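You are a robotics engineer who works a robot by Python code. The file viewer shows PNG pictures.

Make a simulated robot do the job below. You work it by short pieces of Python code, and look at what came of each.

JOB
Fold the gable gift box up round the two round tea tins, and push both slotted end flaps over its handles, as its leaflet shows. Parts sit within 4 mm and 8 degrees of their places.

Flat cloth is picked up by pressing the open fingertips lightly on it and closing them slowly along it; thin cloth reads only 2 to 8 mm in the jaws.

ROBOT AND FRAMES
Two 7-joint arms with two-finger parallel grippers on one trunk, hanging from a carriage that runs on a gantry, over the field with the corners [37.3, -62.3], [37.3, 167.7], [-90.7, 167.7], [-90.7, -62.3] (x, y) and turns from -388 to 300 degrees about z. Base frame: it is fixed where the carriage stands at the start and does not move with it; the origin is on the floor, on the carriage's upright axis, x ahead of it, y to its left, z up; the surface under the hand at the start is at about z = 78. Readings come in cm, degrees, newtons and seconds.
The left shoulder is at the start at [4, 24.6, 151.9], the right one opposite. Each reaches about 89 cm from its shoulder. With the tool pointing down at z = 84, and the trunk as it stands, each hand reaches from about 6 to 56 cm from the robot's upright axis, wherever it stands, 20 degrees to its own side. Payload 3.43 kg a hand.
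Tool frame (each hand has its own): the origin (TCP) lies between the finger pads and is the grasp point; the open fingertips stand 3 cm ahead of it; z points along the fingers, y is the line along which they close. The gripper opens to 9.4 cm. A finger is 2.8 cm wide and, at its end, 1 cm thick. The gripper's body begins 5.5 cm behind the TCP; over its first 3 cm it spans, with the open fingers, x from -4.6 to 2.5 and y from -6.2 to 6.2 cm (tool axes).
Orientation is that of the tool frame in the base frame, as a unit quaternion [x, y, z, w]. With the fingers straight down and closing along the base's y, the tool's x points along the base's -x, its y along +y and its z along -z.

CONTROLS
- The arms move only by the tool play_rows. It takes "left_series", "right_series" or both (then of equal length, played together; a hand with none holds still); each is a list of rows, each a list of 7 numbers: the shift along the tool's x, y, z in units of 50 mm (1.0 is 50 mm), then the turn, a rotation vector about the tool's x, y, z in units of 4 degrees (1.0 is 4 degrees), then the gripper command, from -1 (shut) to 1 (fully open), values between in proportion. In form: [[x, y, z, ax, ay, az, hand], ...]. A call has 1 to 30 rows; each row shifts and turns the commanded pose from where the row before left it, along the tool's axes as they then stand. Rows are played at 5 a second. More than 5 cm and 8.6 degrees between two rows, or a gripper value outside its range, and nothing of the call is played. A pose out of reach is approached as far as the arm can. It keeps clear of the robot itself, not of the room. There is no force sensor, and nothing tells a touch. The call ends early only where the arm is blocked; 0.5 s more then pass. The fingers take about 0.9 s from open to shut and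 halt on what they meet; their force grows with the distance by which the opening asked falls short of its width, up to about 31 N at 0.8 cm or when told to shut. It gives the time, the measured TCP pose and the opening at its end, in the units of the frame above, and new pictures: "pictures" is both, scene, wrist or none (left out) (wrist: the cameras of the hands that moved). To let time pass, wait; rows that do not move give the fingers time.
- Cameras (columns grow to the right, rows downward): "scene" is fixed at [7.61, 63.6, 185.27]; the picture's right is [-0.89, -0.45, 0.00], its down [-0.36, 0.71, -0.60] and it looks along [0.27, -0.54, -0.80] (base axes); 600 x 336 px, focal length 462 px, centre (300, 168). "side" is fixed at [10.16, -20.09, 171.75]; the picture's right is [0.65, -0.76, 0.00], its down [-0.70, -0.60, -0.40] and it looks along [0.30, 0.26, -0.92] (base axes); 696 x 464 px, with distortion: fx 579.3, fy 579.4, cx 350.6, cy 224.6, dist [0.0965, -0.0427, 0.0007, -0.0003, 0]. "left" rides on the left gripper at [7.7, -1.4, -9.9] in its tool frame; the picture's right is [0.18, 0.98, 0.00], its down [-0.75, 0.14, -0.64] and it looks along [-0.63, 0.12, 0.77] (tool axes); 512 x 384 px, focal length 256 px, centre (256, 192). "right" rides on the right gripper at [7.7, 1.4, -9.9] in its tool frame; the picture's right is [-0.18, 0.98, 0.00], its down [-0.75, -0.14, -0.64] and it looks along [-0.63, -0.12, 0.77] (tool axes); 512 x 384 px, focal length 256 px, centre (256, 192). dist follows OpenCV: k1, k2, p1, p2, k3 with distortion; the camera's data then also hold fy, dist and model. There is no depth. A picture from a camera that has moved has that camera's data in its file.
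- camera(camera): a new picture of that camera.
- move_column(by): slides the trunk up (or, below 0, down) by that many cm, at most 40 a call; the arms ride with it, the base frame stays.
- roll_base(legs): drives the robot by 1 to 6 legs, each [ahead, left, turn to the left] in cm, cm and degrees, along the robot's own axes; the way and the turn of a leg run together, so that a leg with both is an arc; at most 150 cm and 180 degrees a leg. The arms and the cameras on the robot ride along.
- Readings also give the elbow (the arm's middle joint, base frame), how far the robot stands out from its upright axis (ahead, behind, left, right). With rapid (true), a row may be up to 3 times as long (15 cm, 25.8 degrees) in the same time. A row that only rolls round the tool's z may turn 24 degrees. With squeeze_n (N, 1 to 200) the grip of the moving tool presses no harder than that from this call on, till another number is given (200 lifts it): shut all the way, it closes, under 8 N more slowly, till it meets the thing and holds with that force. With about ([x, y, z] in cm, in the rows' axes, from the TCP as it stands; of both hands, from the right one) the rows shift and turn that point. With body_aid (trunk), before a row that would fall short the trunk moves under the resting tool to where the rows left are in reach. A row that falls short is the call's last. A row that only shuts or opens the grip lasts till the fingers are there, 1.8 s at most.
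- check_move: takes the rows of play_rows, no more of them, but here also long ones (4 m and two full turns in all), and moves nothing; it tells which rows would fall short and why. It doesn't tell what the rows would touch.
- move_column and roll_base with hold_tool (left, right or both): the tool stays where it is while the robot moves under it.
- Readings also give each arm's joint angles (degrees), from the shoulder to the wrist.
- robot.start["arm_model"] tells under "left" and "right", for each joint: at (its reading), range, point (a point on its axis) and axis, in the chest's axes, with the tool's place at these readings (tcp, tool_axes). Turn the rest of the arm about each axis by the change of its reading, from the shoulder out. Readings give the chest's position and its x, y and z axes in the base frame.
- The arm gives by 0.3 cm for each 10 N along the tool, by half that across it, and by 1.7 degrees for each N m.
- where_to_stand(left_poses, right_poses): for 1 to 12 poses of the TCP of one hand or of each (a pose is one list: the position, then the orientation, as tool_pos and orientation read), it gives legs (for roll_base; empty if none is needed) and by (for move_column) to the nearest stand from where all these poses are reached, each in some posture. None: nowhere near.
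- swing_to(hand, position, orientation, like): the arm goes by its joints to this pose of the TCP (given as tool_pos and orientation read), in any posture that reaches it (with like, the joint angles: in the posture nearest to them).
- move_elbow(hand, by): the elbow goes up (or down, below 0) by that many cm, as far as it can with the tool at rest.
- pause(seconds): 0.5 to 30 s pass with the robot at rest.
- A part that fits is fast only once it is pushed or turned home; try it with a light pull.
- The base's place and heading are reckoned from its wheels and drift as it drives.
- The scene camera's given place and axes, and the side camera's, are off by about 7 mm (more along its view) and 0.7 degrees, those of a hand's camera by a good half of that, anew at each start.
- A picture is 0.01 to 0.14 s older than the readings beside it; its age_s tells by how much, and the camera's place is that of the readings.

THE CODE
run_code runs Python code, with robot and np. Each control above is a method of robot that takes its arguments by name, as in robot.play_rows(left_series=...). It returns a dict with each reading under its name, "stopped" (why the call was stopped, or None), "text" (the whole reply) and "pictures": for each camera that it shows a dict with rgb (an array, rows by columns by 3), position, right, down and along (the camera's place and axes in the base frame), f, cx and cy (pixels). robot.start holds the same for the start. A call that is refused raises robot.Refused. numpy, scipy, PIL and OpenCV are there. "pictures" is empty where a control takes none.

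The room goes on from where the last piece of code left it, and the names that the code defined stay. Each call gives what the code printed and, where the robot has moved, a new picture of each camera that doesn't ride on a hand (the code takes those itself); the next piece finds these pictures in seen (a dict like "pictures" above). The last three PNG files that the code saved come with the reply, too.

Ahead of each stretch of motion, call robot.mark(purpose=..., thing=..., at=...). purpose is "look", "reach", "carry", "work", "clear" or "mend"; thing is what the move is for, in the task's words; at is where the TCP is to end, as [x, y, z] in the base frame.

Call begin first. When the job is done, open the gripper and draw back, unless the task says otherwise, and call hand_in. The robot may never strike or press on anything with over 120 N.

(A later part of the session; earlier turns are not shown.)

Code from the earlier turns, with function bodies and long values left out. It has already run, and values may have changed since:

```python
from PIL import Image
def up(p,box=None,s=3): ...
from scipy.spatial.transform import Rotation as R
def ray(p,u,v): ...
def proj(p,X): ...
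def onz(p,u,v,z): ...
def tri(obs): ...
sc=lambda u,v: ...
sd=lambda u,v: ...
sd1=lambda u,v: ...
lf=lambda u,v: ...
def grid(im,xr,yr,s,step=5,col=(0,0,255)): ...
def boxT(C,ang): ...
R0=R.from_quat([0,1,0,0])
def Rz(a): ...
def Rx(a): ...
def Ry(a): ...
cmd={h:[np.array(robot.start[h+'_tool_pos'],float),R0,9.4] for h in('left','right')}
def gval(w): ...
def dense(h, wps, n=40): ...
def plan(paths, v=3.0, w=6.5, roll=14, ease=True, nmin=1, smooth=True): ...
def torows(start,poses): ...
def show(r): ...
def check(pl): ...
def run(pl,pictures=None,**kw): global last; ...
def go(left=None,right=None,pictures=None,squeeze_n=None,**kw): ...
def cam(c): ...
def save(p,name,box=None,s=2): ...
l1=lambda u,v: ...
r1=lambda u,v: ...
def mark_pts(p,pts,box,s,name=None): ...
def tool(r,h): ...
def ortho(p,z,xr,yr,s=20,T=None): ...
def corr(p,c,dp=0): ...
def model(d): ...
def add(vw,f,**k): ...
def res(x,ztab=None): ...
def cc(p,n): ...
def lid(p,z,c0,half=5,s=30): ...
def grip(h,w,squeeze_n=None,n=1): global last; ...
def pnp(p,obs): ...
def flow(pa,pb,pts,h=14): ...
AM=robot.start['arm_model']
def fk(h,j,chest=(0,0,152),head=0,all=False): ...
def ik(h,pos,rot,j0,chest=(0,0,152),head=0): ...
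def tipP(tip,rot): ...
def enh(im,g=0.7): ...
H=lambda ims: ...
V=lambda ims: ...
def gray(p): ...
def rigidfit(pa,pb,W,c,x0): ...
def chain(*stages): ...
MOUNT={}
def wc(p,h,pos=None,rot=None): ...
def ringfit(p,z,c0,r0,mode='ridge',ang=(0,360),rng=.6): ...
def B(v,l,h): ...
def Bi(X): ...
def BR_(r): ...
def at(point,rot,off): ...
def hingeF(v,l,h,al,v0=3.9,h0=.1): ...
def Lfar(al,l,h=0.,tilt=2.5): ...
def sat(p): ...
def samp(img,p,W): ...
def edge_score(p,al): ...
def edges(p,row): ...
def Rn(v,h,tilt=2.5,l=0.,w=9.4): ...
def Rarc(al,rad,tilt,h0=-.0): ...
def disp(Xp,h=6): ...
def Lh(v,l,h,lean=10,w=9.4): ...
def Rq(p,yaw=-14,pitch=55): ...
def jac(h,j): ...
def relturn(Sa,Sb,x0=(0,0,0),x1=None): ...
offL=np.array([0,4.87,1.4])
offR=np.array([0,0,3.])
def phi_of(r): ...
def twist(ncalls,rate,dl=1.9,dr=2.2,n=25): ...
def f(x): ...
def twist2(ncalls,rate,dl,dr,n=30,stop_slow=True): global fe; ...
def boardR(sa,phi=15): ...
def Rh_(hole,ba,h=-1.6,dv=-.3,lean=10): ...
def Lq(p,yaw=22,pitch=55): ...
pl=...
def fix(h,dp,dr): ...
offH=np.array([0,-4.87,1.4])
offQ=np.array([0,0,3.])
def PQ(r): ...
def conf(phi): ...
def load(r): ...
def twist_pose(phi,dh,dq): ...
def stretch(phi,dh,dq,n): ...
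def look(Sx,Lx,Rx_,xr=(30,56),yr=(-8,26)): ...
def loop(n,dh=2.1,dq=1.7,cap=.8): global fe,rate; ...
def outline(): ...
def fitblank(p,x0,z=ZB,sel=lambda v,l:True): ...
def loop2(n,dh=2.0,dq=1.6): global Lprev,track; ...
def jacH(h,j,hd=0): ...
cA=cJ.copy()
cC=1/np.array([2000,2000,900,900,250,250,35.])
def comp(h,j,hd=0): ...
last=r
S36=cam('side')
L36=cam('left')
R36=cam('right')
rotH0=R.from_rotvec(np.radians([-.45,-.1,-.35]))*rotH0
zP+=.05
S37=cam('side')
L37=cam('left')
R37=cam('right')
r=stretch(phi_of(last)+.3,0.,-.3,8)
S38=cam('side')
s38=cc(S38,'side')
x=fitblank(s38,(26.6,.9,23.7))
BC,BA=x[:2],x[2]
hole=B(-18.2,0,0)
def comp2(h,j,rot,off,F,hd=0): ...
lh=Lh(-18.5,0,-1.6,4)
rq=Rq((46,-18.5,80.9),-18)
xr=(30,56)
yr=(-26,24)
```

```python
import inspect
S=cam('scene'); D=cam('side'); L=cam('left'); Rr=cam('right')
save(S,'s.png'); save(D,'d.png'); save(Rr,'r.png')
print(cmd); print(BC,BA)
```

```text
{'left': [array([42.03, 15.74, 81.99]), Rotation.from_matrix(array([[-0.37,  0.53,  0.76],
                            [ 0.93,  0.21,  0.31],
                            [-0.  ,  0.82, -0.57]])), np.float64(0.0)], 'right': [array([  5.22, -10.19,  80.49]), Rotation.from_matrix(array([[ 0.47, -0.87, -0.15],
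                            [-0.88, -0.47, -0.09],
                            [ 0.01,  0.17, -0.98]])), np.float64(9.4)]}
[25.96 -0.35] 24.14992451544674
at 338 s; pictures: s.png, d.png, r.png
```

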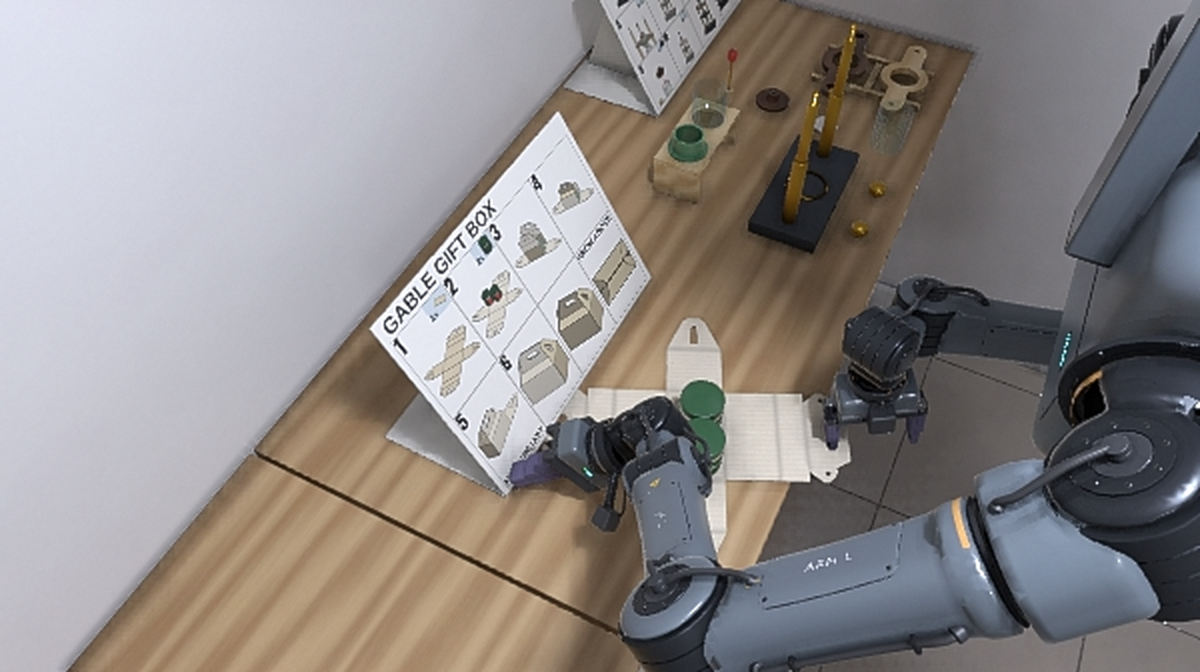

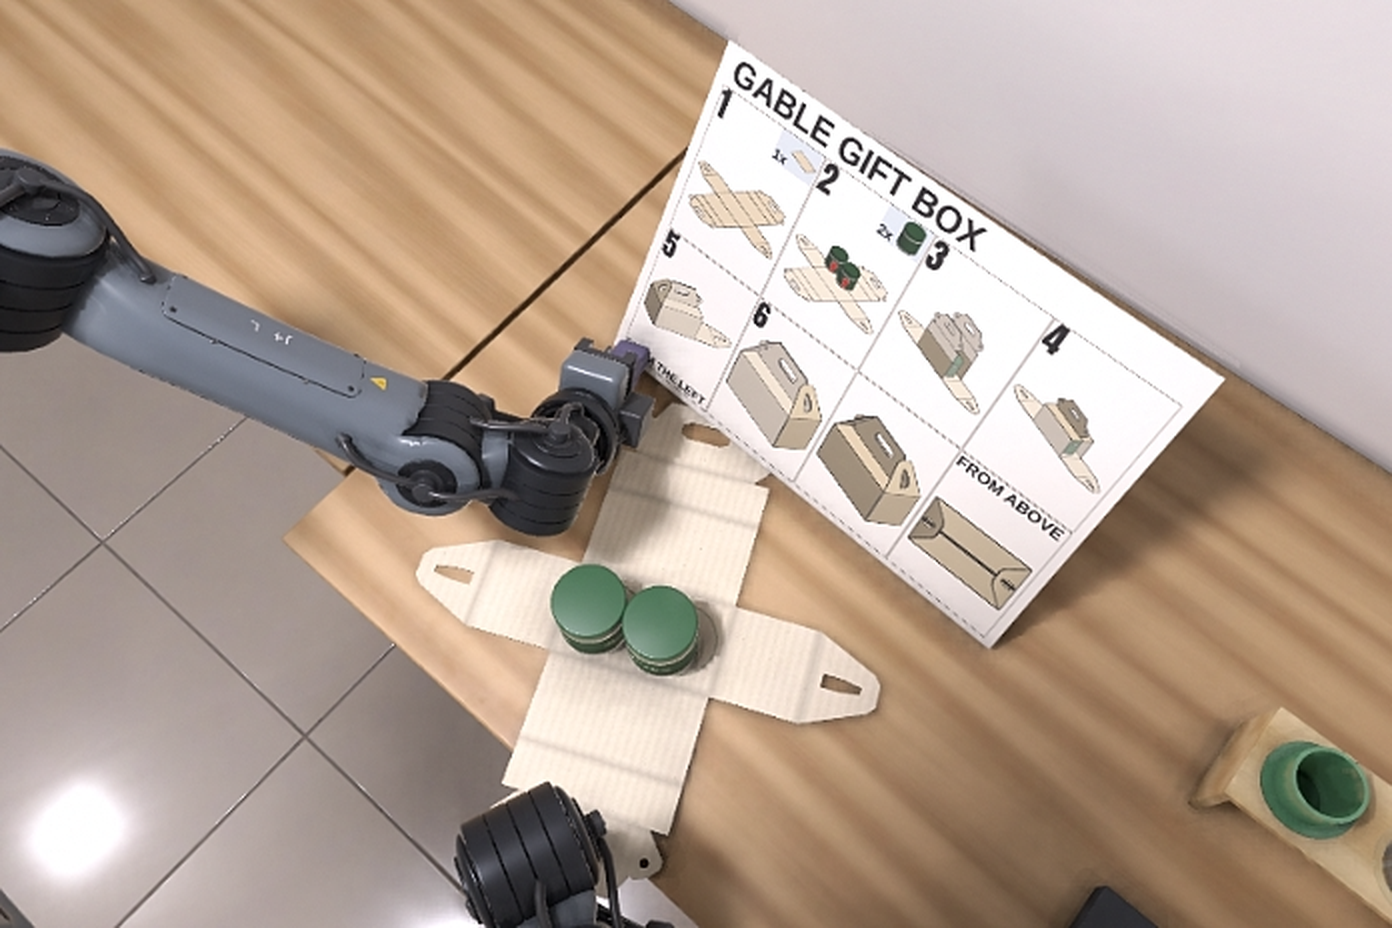

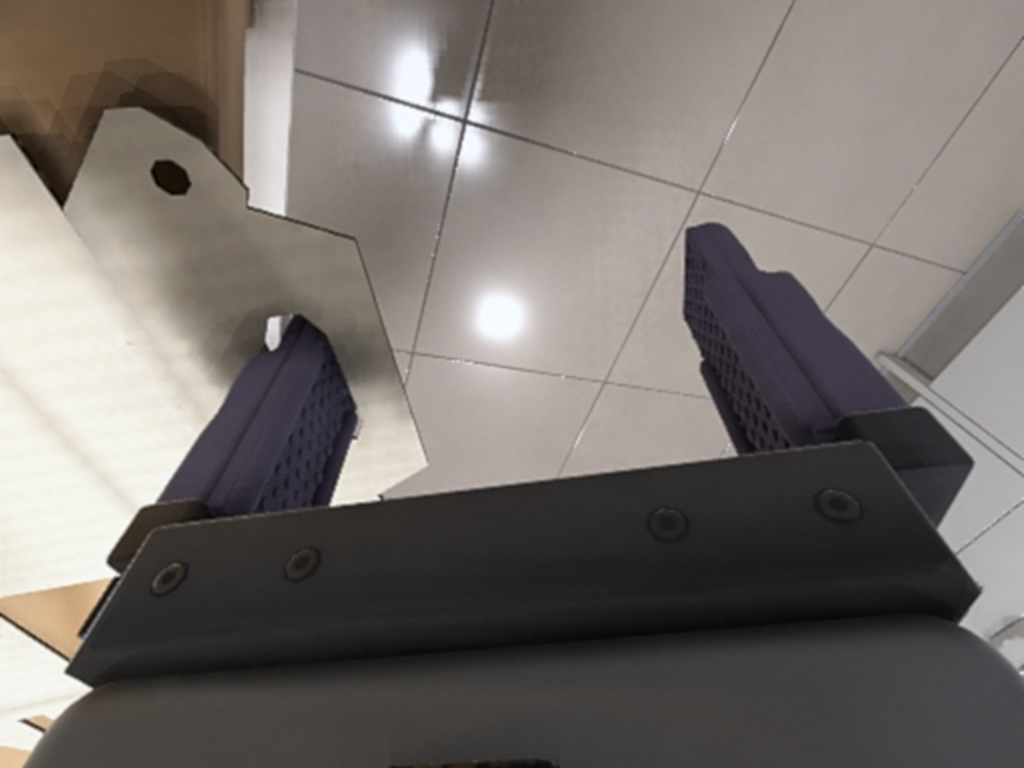

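```python
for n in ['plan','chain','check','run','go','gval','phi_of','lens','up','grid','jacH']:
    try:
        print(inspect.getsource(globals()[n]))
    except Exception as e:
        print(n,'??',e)
print(offH,offQ,cA,cC)
xr=(36,50);yr=(-3,17)
Image.fromarray(grid(ortho(cc(D,'side'),78.3,xr,yr,60),xr,yr,60,step=1)).save('a.png')
save(L,'l.png')
save(S,'s.png',(170,150,330,270),7)
```

```text
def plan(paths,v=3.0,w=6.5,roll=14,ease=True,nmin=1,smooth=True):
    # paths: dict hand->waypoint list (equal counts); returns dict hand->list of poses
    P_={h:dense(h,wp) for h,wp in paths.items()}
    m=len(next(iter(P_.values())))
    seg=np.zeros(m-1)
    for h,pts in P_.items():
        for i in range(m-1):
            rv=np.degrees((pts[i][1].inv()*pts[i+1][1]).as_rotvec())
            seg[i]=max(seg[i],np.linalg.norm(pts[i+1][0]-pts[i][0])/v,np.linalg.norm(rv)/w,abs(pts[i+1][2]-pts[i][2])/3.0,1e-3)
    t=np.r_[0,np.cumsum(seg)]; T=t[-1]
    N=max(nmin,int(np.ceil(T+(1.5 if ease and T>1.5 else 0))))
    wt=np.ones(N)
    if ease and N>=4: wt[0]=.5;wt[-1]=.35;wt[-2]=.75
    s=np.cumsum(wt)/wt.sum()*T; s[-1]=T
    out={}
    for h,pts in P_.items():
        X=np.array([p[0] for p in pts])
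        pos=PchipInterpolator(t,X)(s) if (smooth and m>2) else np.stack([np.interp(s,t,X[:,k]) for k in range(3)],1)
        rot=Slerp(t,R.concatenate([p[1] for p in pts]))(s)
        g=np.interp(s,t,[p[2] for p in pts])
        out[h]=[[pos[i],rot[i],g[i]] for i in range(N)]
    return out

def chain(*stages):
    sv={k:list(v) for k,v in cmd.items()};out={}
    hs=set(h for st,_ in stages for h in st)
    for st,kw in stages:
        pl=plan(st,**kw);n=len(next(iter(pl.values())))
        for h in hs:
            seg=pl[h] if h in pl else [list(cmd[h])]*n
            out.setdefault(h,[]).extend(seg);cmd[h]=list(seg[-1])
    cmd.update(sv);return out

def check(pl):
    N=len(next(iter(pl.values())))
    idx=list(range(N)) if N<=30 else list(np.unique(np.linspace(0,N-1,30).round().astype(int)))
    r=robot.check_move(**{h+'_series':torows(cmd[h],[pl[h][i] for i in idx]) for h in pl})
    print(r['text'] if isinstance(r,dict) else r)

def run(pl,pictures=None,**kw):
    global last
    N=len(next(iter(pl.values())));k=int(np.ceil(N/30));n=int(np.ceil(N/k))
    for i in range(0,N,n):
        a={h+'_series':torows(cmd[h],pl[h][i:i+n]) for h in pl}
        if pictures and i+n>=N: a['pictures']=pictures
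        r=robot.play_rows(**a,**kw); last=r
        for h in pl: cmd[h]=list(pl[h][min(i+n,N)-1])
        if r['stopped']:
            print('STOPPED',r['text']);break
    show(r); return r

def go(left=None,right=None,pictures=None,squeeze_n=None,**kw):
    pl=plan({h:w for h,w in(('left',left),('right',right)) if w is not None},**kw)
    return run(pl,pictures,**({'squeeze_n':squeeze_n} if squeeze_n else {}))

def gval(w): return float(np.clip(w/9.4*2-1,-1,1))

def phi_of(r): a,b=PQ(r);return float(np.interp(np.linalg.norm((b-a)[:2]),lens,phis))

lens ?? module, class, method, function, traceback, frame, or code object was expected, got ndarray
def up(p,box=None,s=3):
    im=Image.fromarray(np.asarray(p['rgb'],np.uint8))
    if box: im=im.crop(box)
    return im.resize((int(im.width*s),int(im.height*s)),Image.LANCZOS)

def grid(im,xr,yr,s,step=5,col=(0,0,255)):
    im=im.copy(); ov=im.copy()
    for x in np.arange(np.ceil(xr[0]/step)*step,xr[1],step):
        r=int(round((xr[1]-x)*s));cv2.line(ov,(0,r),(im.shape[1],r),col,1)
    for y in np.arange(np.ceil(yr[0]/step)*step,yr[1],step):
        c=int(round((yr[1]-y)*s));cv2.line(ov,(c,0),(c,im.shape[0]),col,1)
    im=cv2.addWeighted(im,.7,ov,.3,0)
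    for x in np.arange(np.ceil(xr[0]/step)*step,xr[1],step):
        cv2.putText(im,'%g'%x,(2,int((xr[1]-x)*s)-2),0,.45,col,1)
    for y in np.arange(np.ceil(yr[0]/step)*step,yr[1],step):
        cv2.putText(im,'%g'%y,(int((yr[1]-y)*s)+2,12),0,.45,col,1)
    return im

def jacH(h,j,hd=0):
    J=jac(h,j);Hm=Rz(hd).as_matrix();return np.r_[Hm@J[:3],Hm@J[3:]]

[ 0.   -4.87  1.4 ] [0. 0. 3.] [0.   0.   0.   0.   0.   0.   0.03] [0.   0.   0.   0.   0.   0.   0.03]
at 338 s; pictures: a.png, l.png, s.png
```

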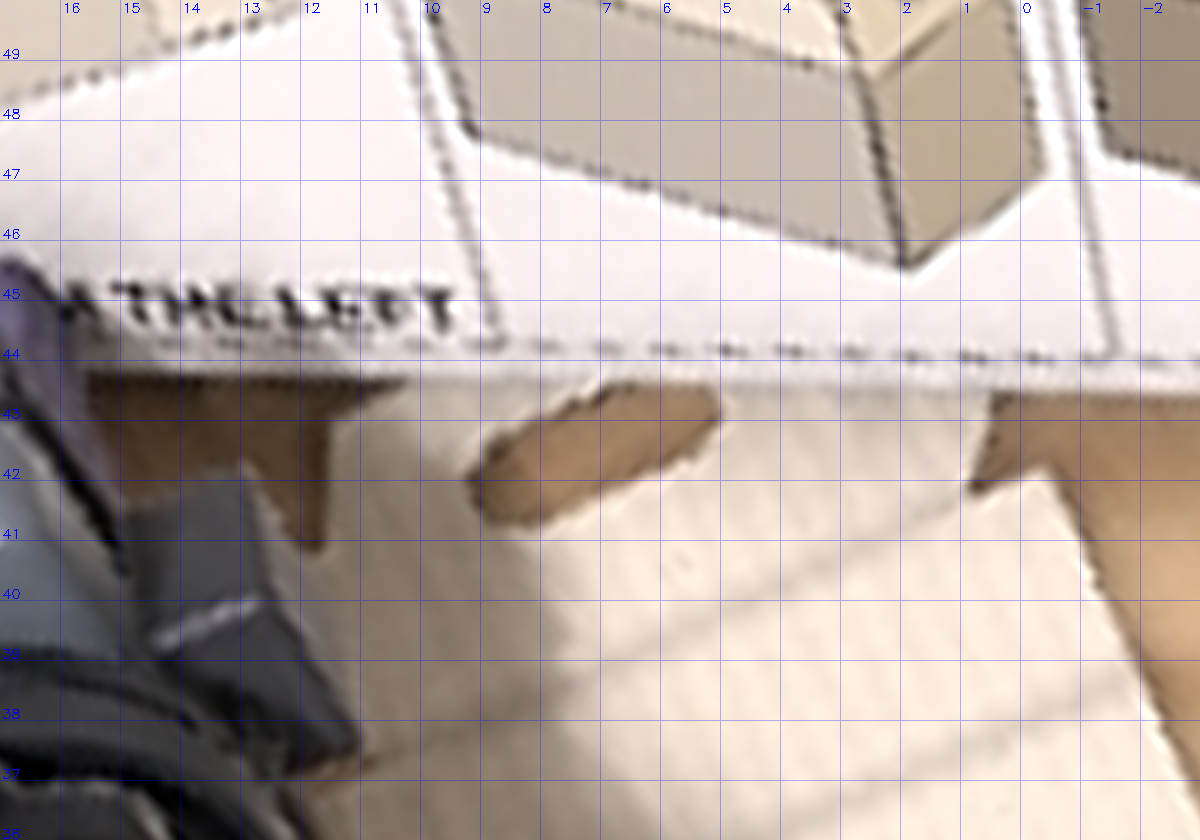

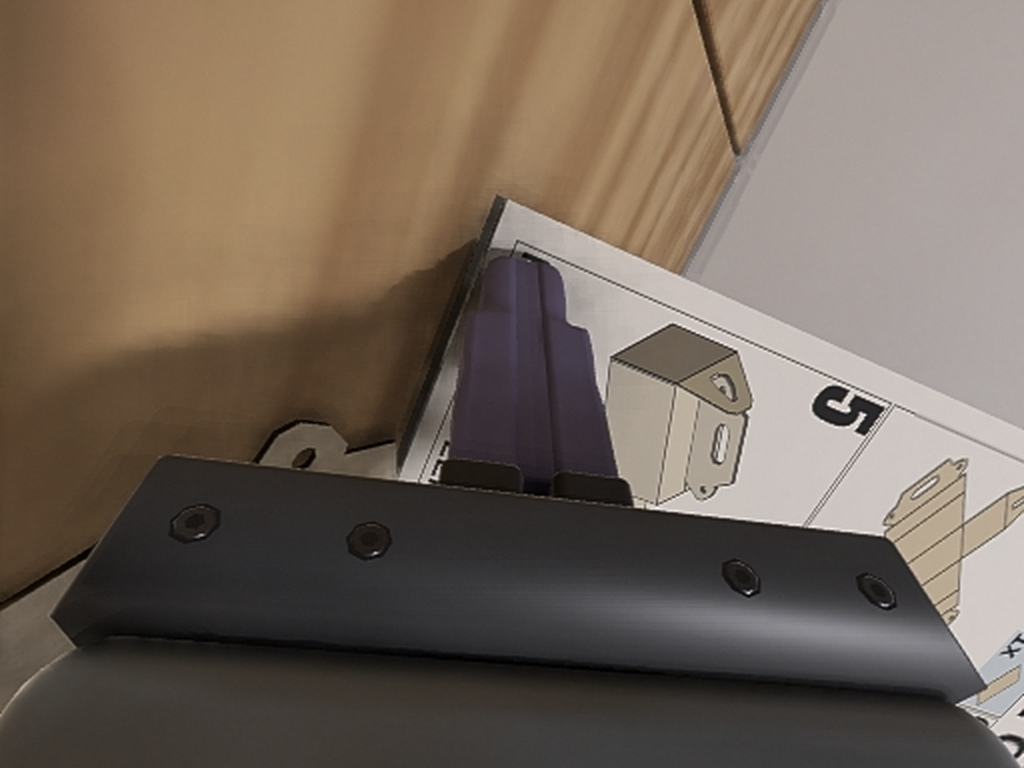

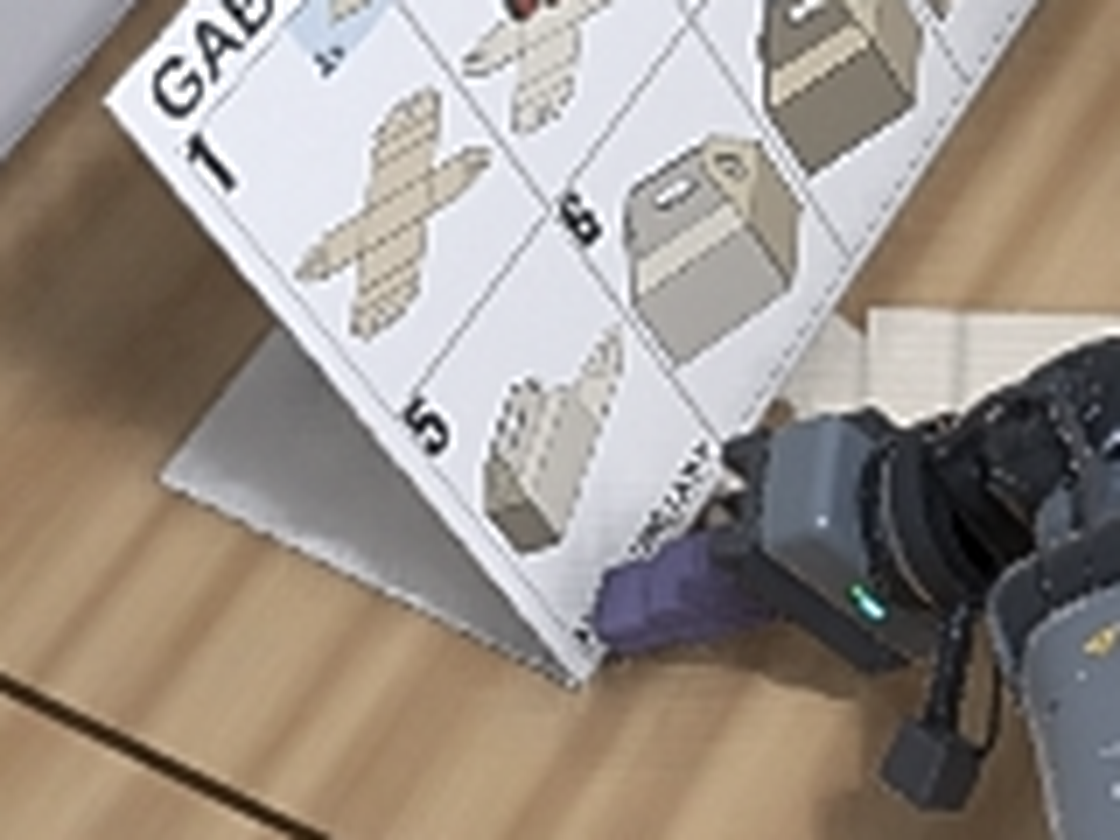

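```python
np.set_printoptions(precision=4,suppress=True)
print(cA,cC)
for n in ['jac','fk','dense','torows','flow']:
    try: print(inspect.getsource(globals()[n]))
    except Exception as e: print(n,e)
print(last['text'])
print(fitblank(cc(D,'side'),(*BC,BA),sel=lambda v,l:-14<v<15))
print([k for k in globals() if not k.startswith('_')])
```

```text
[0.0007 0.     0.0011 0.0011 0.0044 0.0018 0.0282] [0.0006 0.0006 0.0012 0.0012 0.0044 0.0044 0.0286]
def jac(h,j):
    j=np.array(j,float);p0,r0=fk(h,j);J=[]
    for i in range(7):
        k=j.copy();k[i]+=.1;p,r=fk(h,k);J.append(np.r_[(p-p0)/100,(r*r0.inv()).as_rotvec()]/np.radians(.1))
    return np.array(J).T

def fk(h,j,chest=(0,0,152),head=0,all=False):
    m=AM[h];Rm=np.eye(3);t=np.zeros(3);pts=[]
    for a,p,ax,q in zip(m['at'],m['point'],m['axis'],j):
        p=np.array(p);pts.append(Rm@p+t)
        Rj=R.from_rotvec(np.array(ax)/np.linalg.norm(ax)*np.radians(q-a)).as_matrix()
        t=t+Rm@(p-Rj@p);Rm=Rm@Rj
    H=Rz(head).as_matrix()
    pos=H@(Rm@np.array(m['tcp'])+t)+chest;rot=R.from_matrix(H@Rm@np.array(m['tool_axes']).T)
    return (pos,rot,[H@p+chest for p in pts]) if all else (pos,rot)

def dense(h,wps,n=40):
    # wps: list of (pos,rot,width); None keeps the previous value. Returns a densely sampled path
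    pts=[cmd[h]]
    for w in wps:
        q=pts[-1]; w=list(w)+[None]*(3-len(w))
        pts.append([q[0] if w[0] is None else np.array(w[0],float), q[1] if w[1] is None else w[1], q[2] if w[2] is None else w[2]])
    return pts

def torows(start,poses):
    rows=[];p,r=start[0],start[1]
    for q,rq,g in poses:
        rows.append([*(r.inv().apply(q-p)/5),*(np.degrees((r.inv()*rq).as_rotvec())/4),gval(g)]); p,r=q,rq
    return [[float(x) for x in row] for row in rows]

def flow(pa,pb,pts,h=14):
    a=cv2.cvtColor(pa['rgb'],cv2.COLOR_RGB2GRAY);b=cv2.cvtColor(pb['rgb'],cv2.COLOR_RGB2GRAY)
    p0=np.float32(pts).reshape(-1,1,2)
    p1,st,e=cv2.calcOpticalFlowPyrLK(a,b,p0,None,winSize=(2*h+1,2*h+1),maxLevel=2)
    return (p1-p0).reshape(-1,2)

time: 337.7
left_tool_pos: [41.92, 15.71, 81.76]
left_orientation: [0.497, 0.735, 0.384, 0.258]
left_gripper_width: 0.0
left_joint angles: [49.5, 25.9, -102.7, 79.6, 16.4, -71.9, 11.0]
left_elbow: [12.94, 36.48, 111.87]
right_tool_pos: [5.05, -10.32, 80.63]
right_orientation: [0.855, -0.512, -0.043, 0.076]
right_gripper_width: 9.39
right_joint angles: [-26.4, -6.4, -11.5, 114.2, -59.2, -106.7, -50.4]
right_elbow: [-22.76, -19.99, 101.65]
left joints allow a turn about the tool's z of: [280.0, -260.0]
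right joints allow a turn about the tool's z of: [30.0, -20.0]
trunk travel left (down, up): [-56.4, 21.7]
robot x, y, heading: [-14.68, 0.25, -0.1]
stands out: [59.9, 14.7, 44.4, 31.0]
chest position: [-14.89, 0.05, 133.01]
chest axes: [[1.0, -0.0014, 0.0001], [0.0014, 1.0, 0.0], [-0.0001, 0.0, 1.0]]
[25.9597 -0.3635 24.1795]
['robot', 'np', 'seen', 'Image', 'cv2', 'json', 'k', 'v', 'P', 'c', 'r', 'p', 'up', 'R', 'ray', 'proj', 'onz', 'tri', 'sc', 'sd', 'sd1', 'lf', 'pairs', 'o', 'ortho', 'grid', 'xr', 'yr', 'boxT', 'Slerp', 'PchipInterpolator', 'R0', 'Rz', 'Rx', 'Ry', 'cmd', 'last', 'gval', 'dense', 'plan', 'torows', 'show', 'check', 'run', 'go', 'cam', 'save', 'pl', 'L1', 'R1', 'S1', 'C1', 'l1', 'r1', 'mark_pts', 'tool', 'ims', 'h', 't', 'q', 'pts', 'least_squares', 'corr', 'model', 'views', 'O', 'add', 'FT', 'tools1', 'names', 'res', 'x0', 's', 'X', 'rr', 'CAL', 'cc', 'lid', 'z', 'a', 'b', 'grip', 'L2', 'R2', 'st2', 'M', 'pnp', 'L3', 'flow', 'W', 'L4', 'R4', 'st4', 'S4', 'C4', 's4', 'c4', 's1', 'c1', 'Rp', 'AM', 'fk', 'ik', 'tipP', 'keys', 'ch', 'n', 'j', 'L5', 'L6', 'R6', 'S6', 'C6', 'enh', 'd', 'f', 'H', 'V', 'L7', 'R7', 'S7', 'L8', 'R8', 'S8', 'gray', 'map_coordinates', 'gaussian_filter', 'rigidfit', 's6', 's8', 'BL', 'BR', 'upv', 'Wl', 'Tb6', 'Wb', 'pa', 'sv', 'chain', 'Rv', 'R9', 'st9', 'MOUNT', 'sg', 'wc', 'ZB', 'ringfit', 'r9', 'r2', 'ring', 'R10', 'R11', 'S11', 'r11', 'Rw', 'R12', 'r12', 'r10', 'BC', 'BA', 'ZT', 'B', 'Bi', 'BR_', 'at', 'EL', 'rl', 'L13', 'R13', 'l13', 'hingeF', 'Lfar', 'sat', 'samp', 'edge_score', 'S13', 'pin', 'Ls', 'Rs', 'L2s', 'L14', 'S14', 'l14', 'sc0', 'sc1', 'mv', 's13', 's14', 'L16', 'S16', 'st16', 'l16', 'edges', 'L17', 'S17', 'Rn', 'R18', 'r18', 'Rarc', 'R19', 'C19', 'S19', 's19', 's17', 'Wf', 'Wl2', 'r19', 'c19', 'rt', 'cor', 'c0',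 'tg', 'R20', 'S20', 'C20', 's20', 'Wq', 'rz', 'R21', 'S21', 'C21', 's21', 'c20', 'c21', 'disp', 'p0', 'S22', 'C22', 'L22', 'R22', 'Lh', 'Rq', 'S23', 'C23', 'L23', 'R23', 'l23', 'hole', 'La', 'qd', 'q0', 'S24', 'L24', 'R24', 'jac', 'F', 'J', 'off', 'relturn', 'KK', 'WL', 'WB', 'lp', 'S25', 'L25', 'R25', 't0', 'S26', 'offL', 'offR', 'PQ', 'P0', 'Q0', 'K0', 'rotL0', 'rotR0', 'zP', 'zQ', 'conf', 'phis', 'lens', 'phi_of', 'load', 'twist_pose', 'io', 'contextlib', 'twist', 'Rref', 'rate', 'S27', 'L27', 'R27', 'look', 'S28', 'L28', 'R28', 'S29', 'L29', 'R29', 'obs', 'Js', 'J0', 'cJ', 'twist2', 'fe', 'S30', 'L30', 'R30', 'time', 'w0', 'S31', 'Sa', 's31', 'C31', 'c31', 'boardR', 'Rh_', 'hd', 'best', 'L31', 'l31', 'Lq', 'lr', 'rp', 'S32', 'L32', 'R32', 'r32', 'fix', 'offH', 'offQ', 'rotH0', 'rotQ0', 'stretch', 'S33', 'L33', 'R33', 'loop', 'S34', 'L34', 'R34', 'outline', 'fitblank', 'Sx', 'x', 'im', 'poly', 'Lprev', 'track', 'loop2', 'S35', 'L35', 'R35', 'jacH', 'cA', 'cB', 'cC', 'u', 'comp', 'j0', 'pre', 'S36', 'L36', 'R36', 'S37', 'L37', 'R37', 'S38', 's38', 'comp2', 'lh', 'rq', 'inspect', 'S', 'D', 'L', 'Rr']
at 338 s; pictures: none, as the robot has not moved
```

```python
CH=(-14.89,0.05,133.0)
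BC=np.array([25.96,-.36]);BA=24.17
jl=np.array(last['left_joint angles']);jr=np.array(last['right_joint angles'])
def defl(h,j,rot,off,F,c=None):
    # pose deflection (cm at contact point, deg) for external force F at the contact point
    c=(cA+cC)/2 if c is None else c
    J=jacH(h,j);F=np.array(F,float);o=rot.apply(off)/100;tau=J.T@np.r_[F,np.cross(o,F)];d=J@(c*tau)
    return d[:3]*100,(d[:3]+np.cross(d[3:],o))*100,np.degrees(d[3:]),tau
for lean in(4,10):
  for ba,py in((24,-7.9),(15,-2),(5,4.5)):
    rot=Rz(ba)*Ry(lean)*Rz(-90)*R0;pos=at([9,py,77.9],rot,offL)
    j,e=ik('left',pos,rot,jl,CH);u=np.array([45.5-9,-18.5-py,0]);u/=np.linalg.norm(u)
    print(lean,ba,j.round(0),round(e,2),*[x.round(2) for x in defl('left',j,rot,offL,70*u)])
for pitch in(55,45):
 for yaw in(-18,-25):
  rot=Rq([0,0,0],yaw,pitch)[1];pos=at([45,-18.5,80.9],rot,offR);j,e=ik('right',pos,rot,jr,CH)
  for dn in(0,20):
    F=-70*Rz(-25).apply([1,0,0])+[0,0,dn]
    print(pitch,yaw,dn,j.round(0),round(e,2),*[x.round(2) for x in defl('right',j,rot,offR,F)])
print(AM['left']['range'],AM['right']['range'])
```

```text
4 24 [ -4.   1. -64.  97.  12. -95. -15.] 0.0 [ 2.5  -0.53  0.87] [ 2.67 -0.77  1.01] [-2.62 -3.02 -2.12] [ 37.03 -11.89  17.7   10.85   0.26  11.74  -2.2 ]
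4 15 [ -8.   9. -59. 106.  15. -95. -30.] 0.0 [ 2.45 -0.69  0.94] [ 2.62 -0.98  1.17] [-2.81 -3.54 -2.51] [ 35.14 -17.33  14.21  12.66  -0.69  13.41  -2.16]
4 5 [-15.  16. -52. 114.  17. -95. -49.] 0.0 [ 2.29 -0.85  0.99] [ 2.43 -1.18  1.29] [-2.75 -3.97 -3.03] [ 32.62 -21.03   8.14  14.86  -1.76  14.36  -2.06]
10 24 [ -8.  -3. -57.  97.  15. -96. -25.] 0.0 [ 2.53 -0.53  0.89] [ 2.75 -0.8   1.07] [-2.9  -3.73 -2.19] [ 37.03 -13.14  14.48  13.45  -0.65  13.06  -2.2 ]
10 15 [-11.   4. -53. 105.  19. -99. -40.] 0.0 [ 2.44 -0.66  0.9 ] [ 2.66 -0.97  1.16] [-2.92 -4.12 -2.66] [ 35.14 -17.81  10.59  14.19  -1.63  14.24  -2.16]
10 5 [ -16.   11.  -47.  113.   21. -100.  -58.] 0.0 [ 2.25 -0.78  0.89] [ 2.44 -1.13  1.21] [-2.73 -4.27 -3.16] [ 32.62 -21.01   5.04  15.2   -2.37  14.47  -2.06]
55 -18 0 [ 14.  14. -47.  79.  45. -44. -63.] 0.0 [-1.73  1.94 -1.82] [-1.79  2.05 -1.95] [-0.02  3.11  2.58] [-33.02 -19.77 -23.49   2.52  -6.    -7.     0.  ]
55 -18 20 [ 14.  14. -47.  79.  45. -44. -63.] 0.0 [-1.15  1.97 -0.87] [-1.17  2.08 -0.95] [0.41 1.65 2.38] [-21.84 -20.94 -20.58  10.19  -4.27  -3.77   0.  ]
55 -25 0 [ 20.  13. -57.  74.  53. -51. -58.] 0.0 [-1.69  1.67 -1.68] [-1.75  1.75 -1.79] [0.06 2.98 2.04] [-33.02 -21.39 -21.16   5.46  -4.67  -7.44   0.  ]
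55 -25 20 [ 20.  13. -57.  74.  53. -51. -58.] 0.0 [-1.15  1.7  -0.84] [-1.16  1.79 -0.91] [0.49 1.62 1.84] [-21.84 -22.52 -18.2   11.74  -2.76  -4.4    0.  ]
45 -18 0 [ 20.  21. -53.  83.  28. -60. -44.] 0.0 [-2.09  1.9  -1.85] [-2.17  1.98 -1.95] [-0.63  3.24  2.94] [-33.02 -21.55 -24.77   7.46  -7.69  -6.21   0.  ]
45 -18 20 [ 20.  21. -53.  83.  28. -60. -44.] 0.0 [-1.47  1.98 -0.95] [-1.51  2.07 -1.02] [0.02 1.95 2.7 ] [-21.84 -22.67 -20.32  14.45  -5.8   -4.03   0.  ]
45 -25 0 [ 27.  23. -63.  80.  28. -67. -31.] 0.0 [-2.08  1.7  -1.7 ] [-2.15  1.77 -1.79] [-0.67  3.03  2.65] [-33.02 -23.03 -22.85  11.14  -6.9   -5.62   0.  ]
45 -25 20 [ 27.  23. -63.  80.  28. -67. -31.] 0.0 [-1.49  1.8  -0.9 ] [-1.53  1.88 -0.96] [0.01 1.9  2.38] [-21.84 -24.1  -18.06  16.85  -4.93  -4.01   0.  ]
[[-66.0, 170.0], [-23.0, 147.0], [-147.0, 147.0], [2.0, 144.0], [-84.0, 84.0], [-115.0, 115.0], [-172.0, 172.0]] [[-66.0, 170.0], [-23.0, 147.0], [-147.0, 147.0], [2.0, 144.0], [-84.0, 84.0], [-115.0, 115.0], [-172.0, 172.0]]
at 338 s; pictures: none, as the robot has not moved
```

```python
s_=cc(S,'scene')
for nm,uv in(('candle1',(395,108)),('candle2',(412,80)),('stump',(338,95))): print(nm,onz(s_,uv,81.).round(1))
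rq=Rq([43.3,-19.5,81.0],-20,55);j,e=ik('right',rq[0],rq[1],jr,CH);print(j.round(0),np.array(fk('right',j,CH,0,True)[2]).round(0))
lh=Lh(-18.05,.2,3,8);j,e=ik('left',lh[0],lh[1],jl,CH);print(j.round(0),np.array(fk('left',j,CH,0,True)[2]).round(0))
pR,rR,_=cmd['right'];pL,rL,_=cmd['left']
pl=chain(({'right':[[pR+rR.apply([0,0,-3.5]),rR,9.4]],'left':[[pL+rL.apply([0,0,-3.]),rL,0]]},dict(v=1.2,ease=False)),
 ({'right':[[[20,-19,90],Rq([0,0,0],-5,22)[1],4],[rq[0]+rq[1].apply([0,0,-5]),rq[1],0],rq],
   'left':[[[27,9,93],Lq([0,0,0],23,28)[1],5],[lh[0]+[3,3,5],lh[1],9.4],lh]},dict(v=2.8)))
print(len(pl['left']));check(pl)
```

```text
Traceback (most recent call last):
  File "code66", line 2, in <module>
    for nm,uv in(('candle1',(395,108)),('candle2',(412,80)),('stump',(338,95))): print(nm,onz(s_,uv,81.).round(1))
                                                                                          ~~~^^^^^^^^^^^
TypeError: onz() missing 1 required positional argument: 'z'
at 338 s; pictures: none, as the robot has not moved
```

```python
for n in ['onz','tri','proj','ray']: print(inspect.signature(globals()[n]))
for nm,uv in(('candle1',(395,108)),('candle2',(412,80)),('stump',(338,95))): print(nm,onz(s_,*uv,81.).round(1))
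rq=Rq([43.3,-19.5,81.0],-20,55);j,e=ik('right',rq[0],rq[1],jr,CH);print(j.round(0),np.array(fk('right',j,CH,0,True)[2]).round(0))
lh=Lh(-18.05,.2,3,8);j,e=ik('left',lh[0],lh[1],jl,CH);print(j.round(0),np.array(fk('left',j,CH,0,True)[2]).round(0))
pR,rR,_=cmd['right'];pL,rL,_=cmd['left']
pl=chain(({'right':[[pR+rR.apply([0,0,-3.5]),rR,9.4]],'left':[[pL+rL.apply([0,0,-3.]),rL,0]]},dict(v=1.2,ease=False)),
 ({'right':[[[20,-19,90],Rq([0,0,0],-5,22)[1],4],[rq[0]+rq[1].apply([0,0,-5]),rq[1],0],rq],
   'left':[[[27,9,93],Lq([0,0,0],23,28)[1],5],[lh[0]+[3,3,5],lh[1],9.4],lh]},dict(v=2.8)))
print(len(pl['left']));check(pl)
```

```text
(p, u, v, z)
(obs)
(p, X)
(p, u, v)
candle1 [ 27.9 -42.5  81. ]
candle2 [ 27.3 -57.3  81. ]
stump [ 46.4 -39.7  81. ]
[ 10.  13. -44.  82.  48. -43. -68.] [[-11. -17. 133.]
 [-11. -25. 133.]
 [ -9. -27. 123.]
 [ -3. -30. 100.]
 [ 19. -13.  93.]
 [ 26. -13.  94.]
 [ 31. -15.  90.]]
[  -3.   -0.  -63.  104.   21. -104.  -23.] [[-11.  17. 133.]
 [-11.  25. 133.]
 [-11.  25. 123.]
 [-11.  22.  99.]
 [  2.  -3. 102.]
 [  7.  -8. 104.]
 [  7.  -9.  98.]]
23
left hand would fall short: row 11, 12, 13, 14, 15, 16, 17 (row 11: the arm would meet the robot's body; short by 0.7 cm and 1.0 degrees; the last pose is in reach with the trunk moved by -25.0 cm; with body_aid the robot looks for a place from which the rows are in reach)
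at 338 s; pictures: scene, side
```

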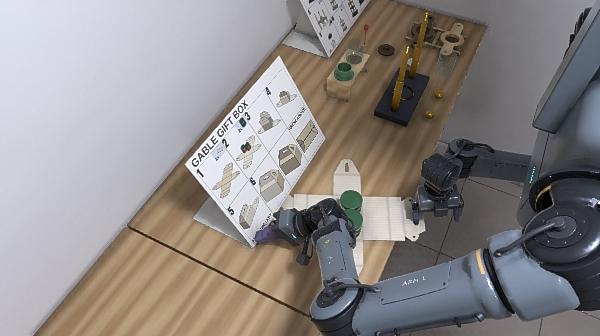

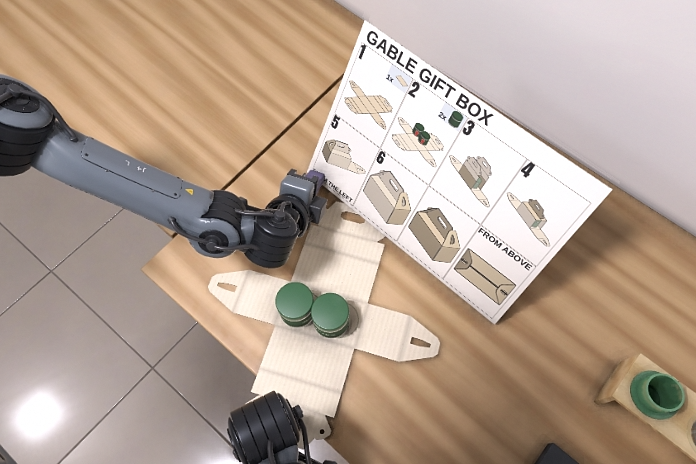

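```python
pl=chain(({'right':[[pR+rR.apply([0,0,-3.5]),rR,9.4]],'left':[[pL+rL.apply([0,0,-3.]),rL,0]]},dict(v=1.2,ease=False)),
 ({'right':[[[20,-19,90],Rq([0,0,0],-5,22)[1],4],[rq[0]+rq[1].apply([0,0,-5]),rq[1],0],rq],
   'left':[[[31,14,90],Lq([0,0,0],23,35)[1],4],[[21,12,93],Lq([0,0,0],24,10)[1],8],[[18,10,93],Lq([0,0,0],24,3)[1],9.4]]},dict(v=2.8)))
check(pl)
r=robot.check_move(**{h+'_series':torows(cmd[h],pl[h]) for h in pl})
if 'short' not in r['text']:
    robot.mark(purpose='mend',thing='leaflet stand wedged on the far handle',at=[float(x) for x in rq[0]])
    run(pl)
    pl2=plan({'left':[[lh[0]+[3,4,4],lh[1],9.4],lh]},v=2.8);check(pl2)
    Rr=cam('right');save(Rr,'r.png')
```

```text
left hand would fall short: row 18, 19, 20 (row 18: the arm would meet the robot's body; short by 1.8 cm and 4.0 degrees; another posture of the arm reaches the last pose; with body_aid the robot looks for a place from which the rows are in reach)
at 338 s; pictures: scene, side
```

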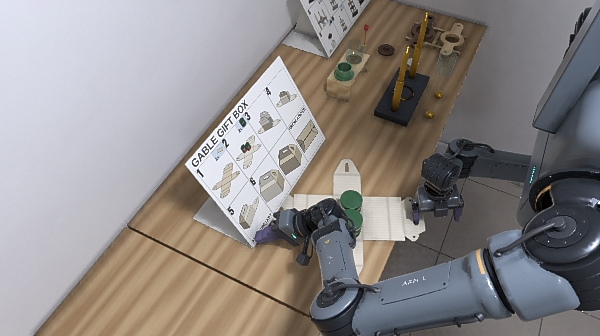

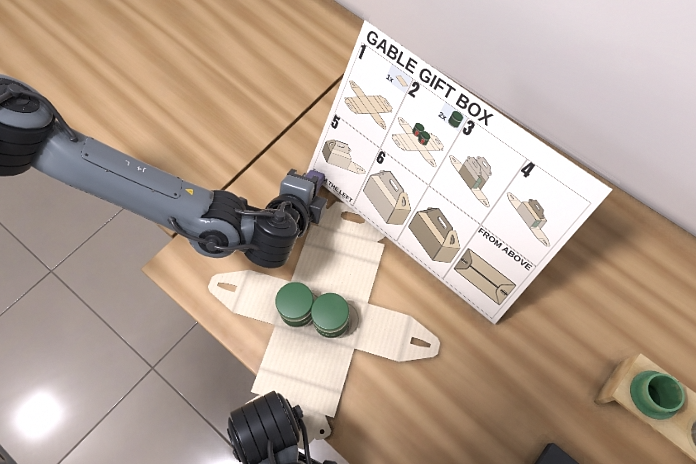

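```python
def chk(pl):
    N=len(next(iter(pl.values())))
    idx=list(range(N)) if N<=30 else list(np.unique(np.linspace(0,N-1,30).round().astype(int)))
    t=robot.check_move(**{h+'_series':torows(cmd[h],[pl[h][i] for i in idx]) for h in pl})['text'];print(N,t);return 'short' not in t
pl=chain(({'right':[[pR+rR.apply([0,0,-3.5]),rR,9.4]],'left':[[pL+rL.apply([0,0,-3.]),rL,0]]},dict(v=1.2,ease=False)),
 ({'right':[[[20,-19,88],Rq([0,0,0],-5,22)[1],4],[rq[0]+rq[1].apply([0,0,-5]),rq[1],0],rq],
   'left':[[[30,15,85],Lq([0,0,0],23,35)[1],4],[[18,12,85],Lq([0,0,0],24,10)[1],8],[[12,6,84.5],Lq([0,0,0],24,0)[1],9.4]]},dict(v=2.8)))
chk(pl)
pl_=chain(({'right':[[pR+rR.apply([0,0,-3.5]),rR,9.4]],'left':[[pL+rL.apply([0,0,-3.]),rL,0]]},dict(v=1.2,ease=False)),
 ({'right':[[[20,-19,88],Rq([0,0,0],-5,22)[1],4],[rq[0]+rq[1].apply([0,0,-5]),rq[1],0],rq],
   'left':[[[28,15,85],Lq([0,0,0],23,32)[1],4],[[12,6,84.5],Lq([0,0,0],24,3)[1],9.4],Lh(-18.05,.2,2,6)]},dict(v=2.8)))
chk(pl_)
```

```text
21 every row is in reach
25 every row is in reach
at 338 s; pictures: scene, side
```

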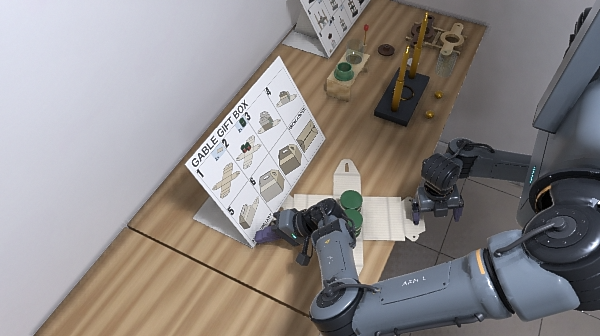

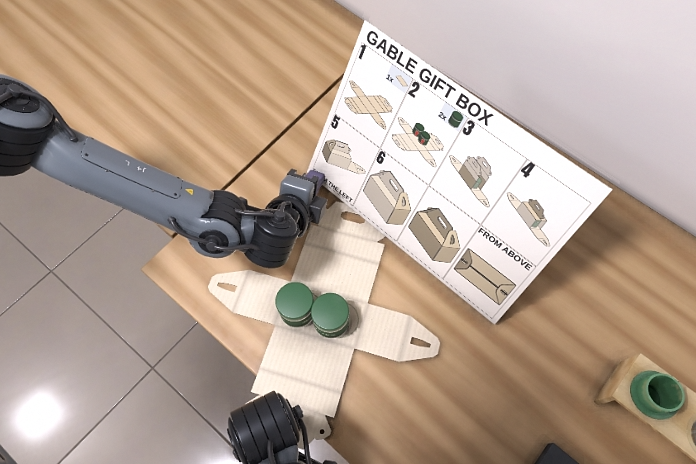

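```python
robot.mark(purpose='mend',thing='far handle wedged under the leaflet stand',at=[float(x) for x in pl_['left'][-1][0]])
r=run(pl_)
L=cam('left');Rr=cam('right');D=cam('side')
l_=wc(L,'left');xr=(-24,-12);yr=(-8,8)
im=grid(ortho(l_,78.3,xr,yr,50,boxT(BC,BA)),xr,yr,50,step=1)
Image.fromarray(im).save('a.png');Image.fromarray(H([np.array(up(L,None,1.4)),np.array(up(Rr,None,1.4))])).save('b.png')
print(fitblank(cc(D,'side'),(*BC,BA),sel=lambda v,l:-14<v<15))
```

```text
left [ 4.66 -9.47 83.22] err [-0.1823  0.1482 -0.4728] rot err [ 0.3  0.  -0.2] w 9.41 j [-6.8, -0.6, -57.5, 102.5, -1.9, -100.4, -6.8]
right [ 40.87 -18.76  82.76] err [-0.1207 -0.1005  0.0393] rot err [-0.1 -0.2 -0.2] w 0.0 j [51.3, 32.0, -104.9, 86.0, 18.1, -70.5, 9.8]
t 343.1 stopped None chest [-14.91, 0.06, 133.04]
[26.6649  0.2387 22.9804]
at 343 s; pictures: scene, side, a.png, b.png
```

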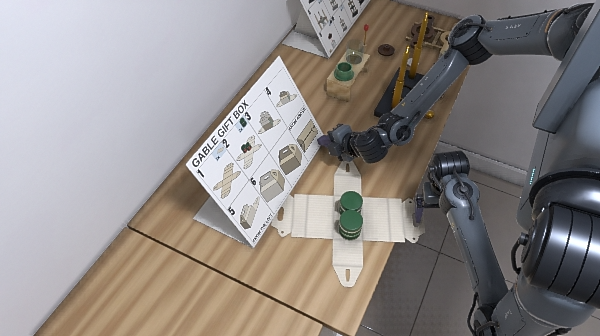

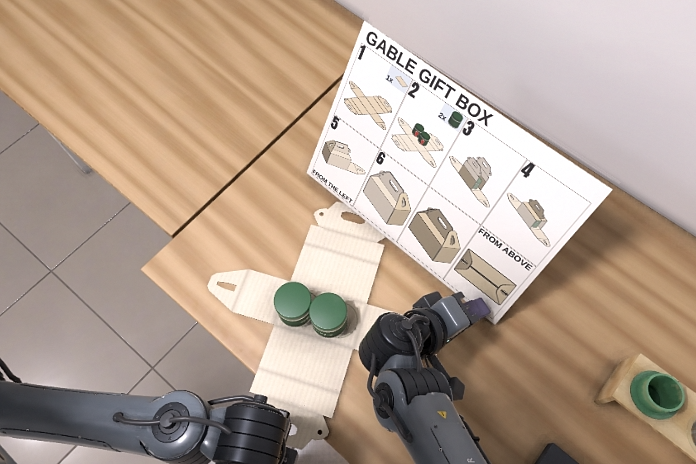

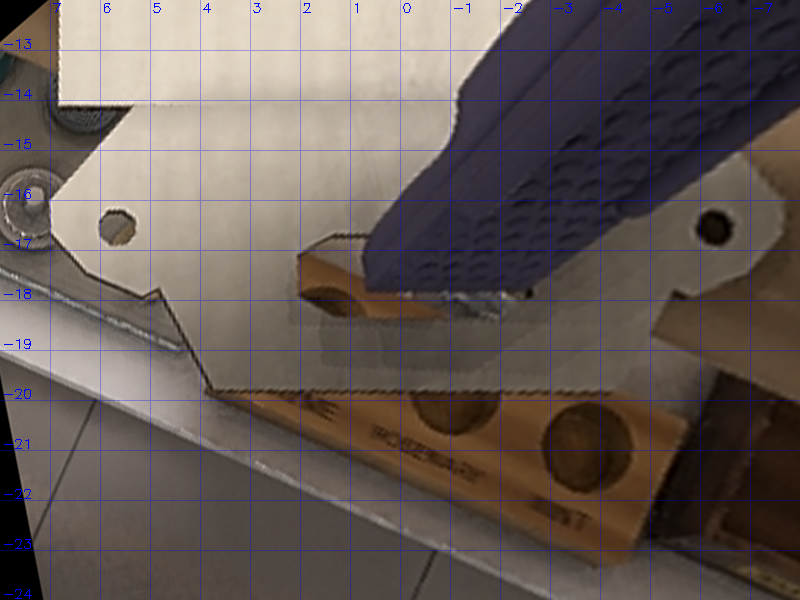

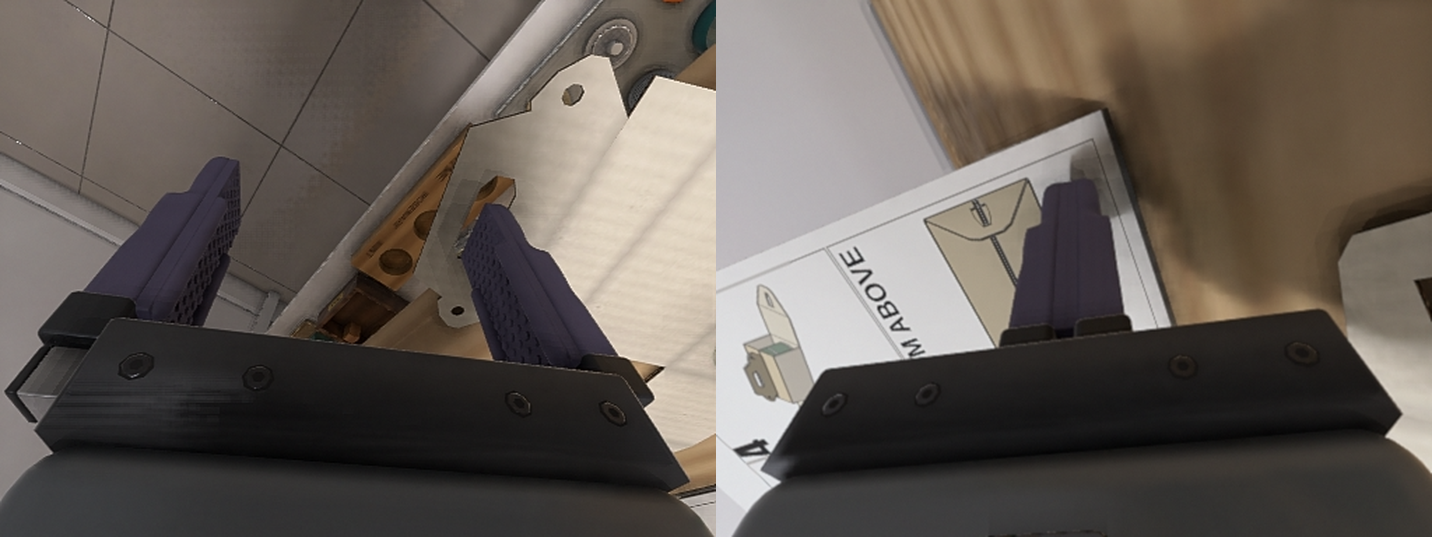

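```python
x=fitblank(cc(D,'side'),(26.66,.24,23),sel=lambda v,l:-14<v<21);print(x);BC=x[:2].copy();BA=x[2]
l_=cc(L,'left');print(L['position'],wc(L,'left')['position'],l_['position'])
im=grid(ortho(l_,78.3,xr,yr,50,boxT(BC,BA)),xr,yr,50,step=1)
xr2=(38,48);yr2=(-26,20)
Image.fromarray(im).save('a.png');Image.fromarray(grid(ortho(cc(D,'side'),78.3,xr2,yr2,28),xr2,yr2,28,step=2)).save('b.png')
print(last['text'])
jl=np.array(last['left_joint angles']);jr=np.array(last['right_joint angles'])
for dn in(0,20):
    F=-60*Rz(-25).apply([1,0,0])+[0,0,dn]
    print(*[x.round(2) for x in defl('right',jr,cmd['right'][1],offR,F)])
print(*[x.round(2) for x in defl('left',jl,cmd['left'][1],offL,60*Rz(-20).apply([1,0,0]))])
```

```text
[25.8848 -0.214  23.538 ]
[ 1.12 -2.52 93.19] [ 1.1504 -3.0171 93.548 ] [ 0.9954 -2.7023 93.1402]
time: 343.1
left_tool_pos: [4.66, -9.47, 83.22]
left_orientation: [0.544, 0.838, -0.042, -0.03]
left_gripper_width: 9.41
left_joint angles: [-6.8, -0.6, -57.5, 102.5, -1.9, -100.4, -6.8]
left_elbow: [-13.04, 21.58, 99.2]
right_tool_pos: [40.87, -18.76, 82.76]
right_orientation: [-0.507, 0.727, -0.38, 0.265]
right_gripper_width: 0.0
right_joint angles: [51.3, 32.0, -104.9, 86.0, 18.1, -70.5, 9.8]
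right_elbow: [12.43, -40.22, 113.56]
left joints allow a turn about the tool's z of: [110.0, -230.0]
right joints allow a turn about the tool's z of: [240.0, -280.0]
trunk travel left (down, up): [-56.4, 21.7]
robot x, y, heading: [-14.67, 0.25, -0.1]
stands out: [59.0, 9.4, 31.5, 47.9]
chest position: [-14.91, 0.06, 133.04]
chest axes: [[1.0, -0.0013, 0.0], [0.0013, 1.0, 0.0], [0.0, 0.0, 1.0]]
[-2.1   1.56 -1.45] [-2.14  1.67 -1.55] [0.06 2.56 2.78] [-28.24 -21.03 -14.96  22.34  -4.98   2.39  -0.  ]
[-1.51  1.65 -0.73] [-1.53  1.76 -0.81] [0.76 1.62 2.24] [-17.43 -21.65  -8.57  23.9   -2.52   1.79  -0.  ]
[ 1.8  -0.48  0.73] [ 1.95 -0.73  0.83] [-2.41 -2.36 -2.31] [ 29.21 -12.23  12.42   9.79  -0.48   9.51  -2.03]
at 343 s; pictures: a.png, b.png
```

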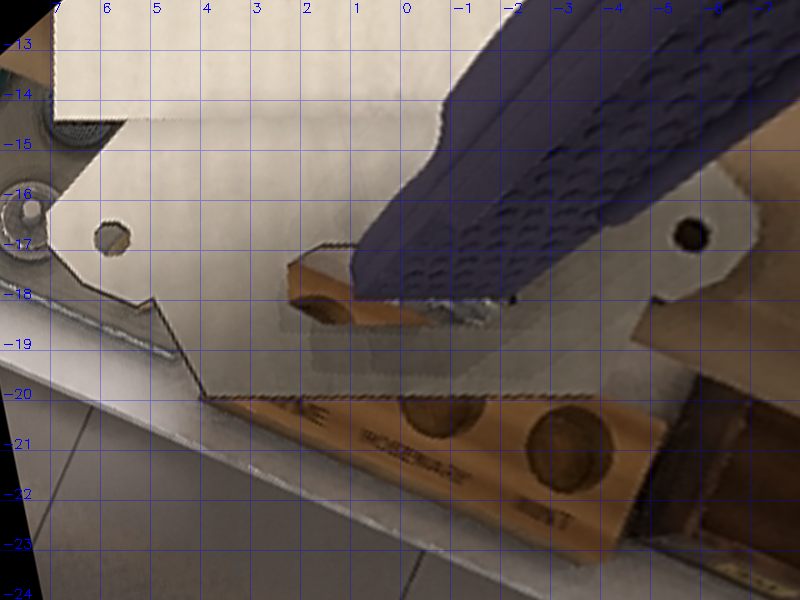

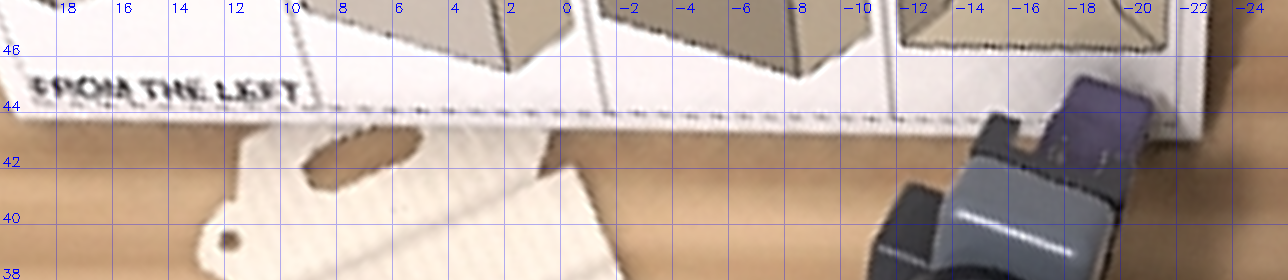

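```python
def toolfrom(p,h):
    A=np.array([p[k] for k in('right','down','along')]).T;Bm=np.array([MOUNT[h][k] for k in('right','down','along')]).T
    rot=R.from_matrix(A@np.linalg.inv(Bm));return np.array(p['position'])-rot.apply(MOUNT[h]['position']),rot
p,q=toolfrom(L,'left');print(p,cmd['left'][0],np.degrees((q*cmd['left'][1].inv()).as_rotvec()))
print('tip',Bi(p+q.apply([0,5.35,3])))
pl=plan({'left':[Lh(-17.85,.3,.9,6),Lh(-18.15,.4,-1.6,6)]},v=.8);chk(pl)
print(robot.check_move(left_series=[[0,0,0,0,0,0,1]])['text'])
```

```text
[ 4.6772 -9.2652 83.2557] [ 4.8423 -9.6182 83.6928] [ 0.2736 -0.034  -0.1394]
tip [-18.0421   0.229    1.5754]
7 every row is in reach
every row is in reach
at 345 s; pictures: scene, side
```

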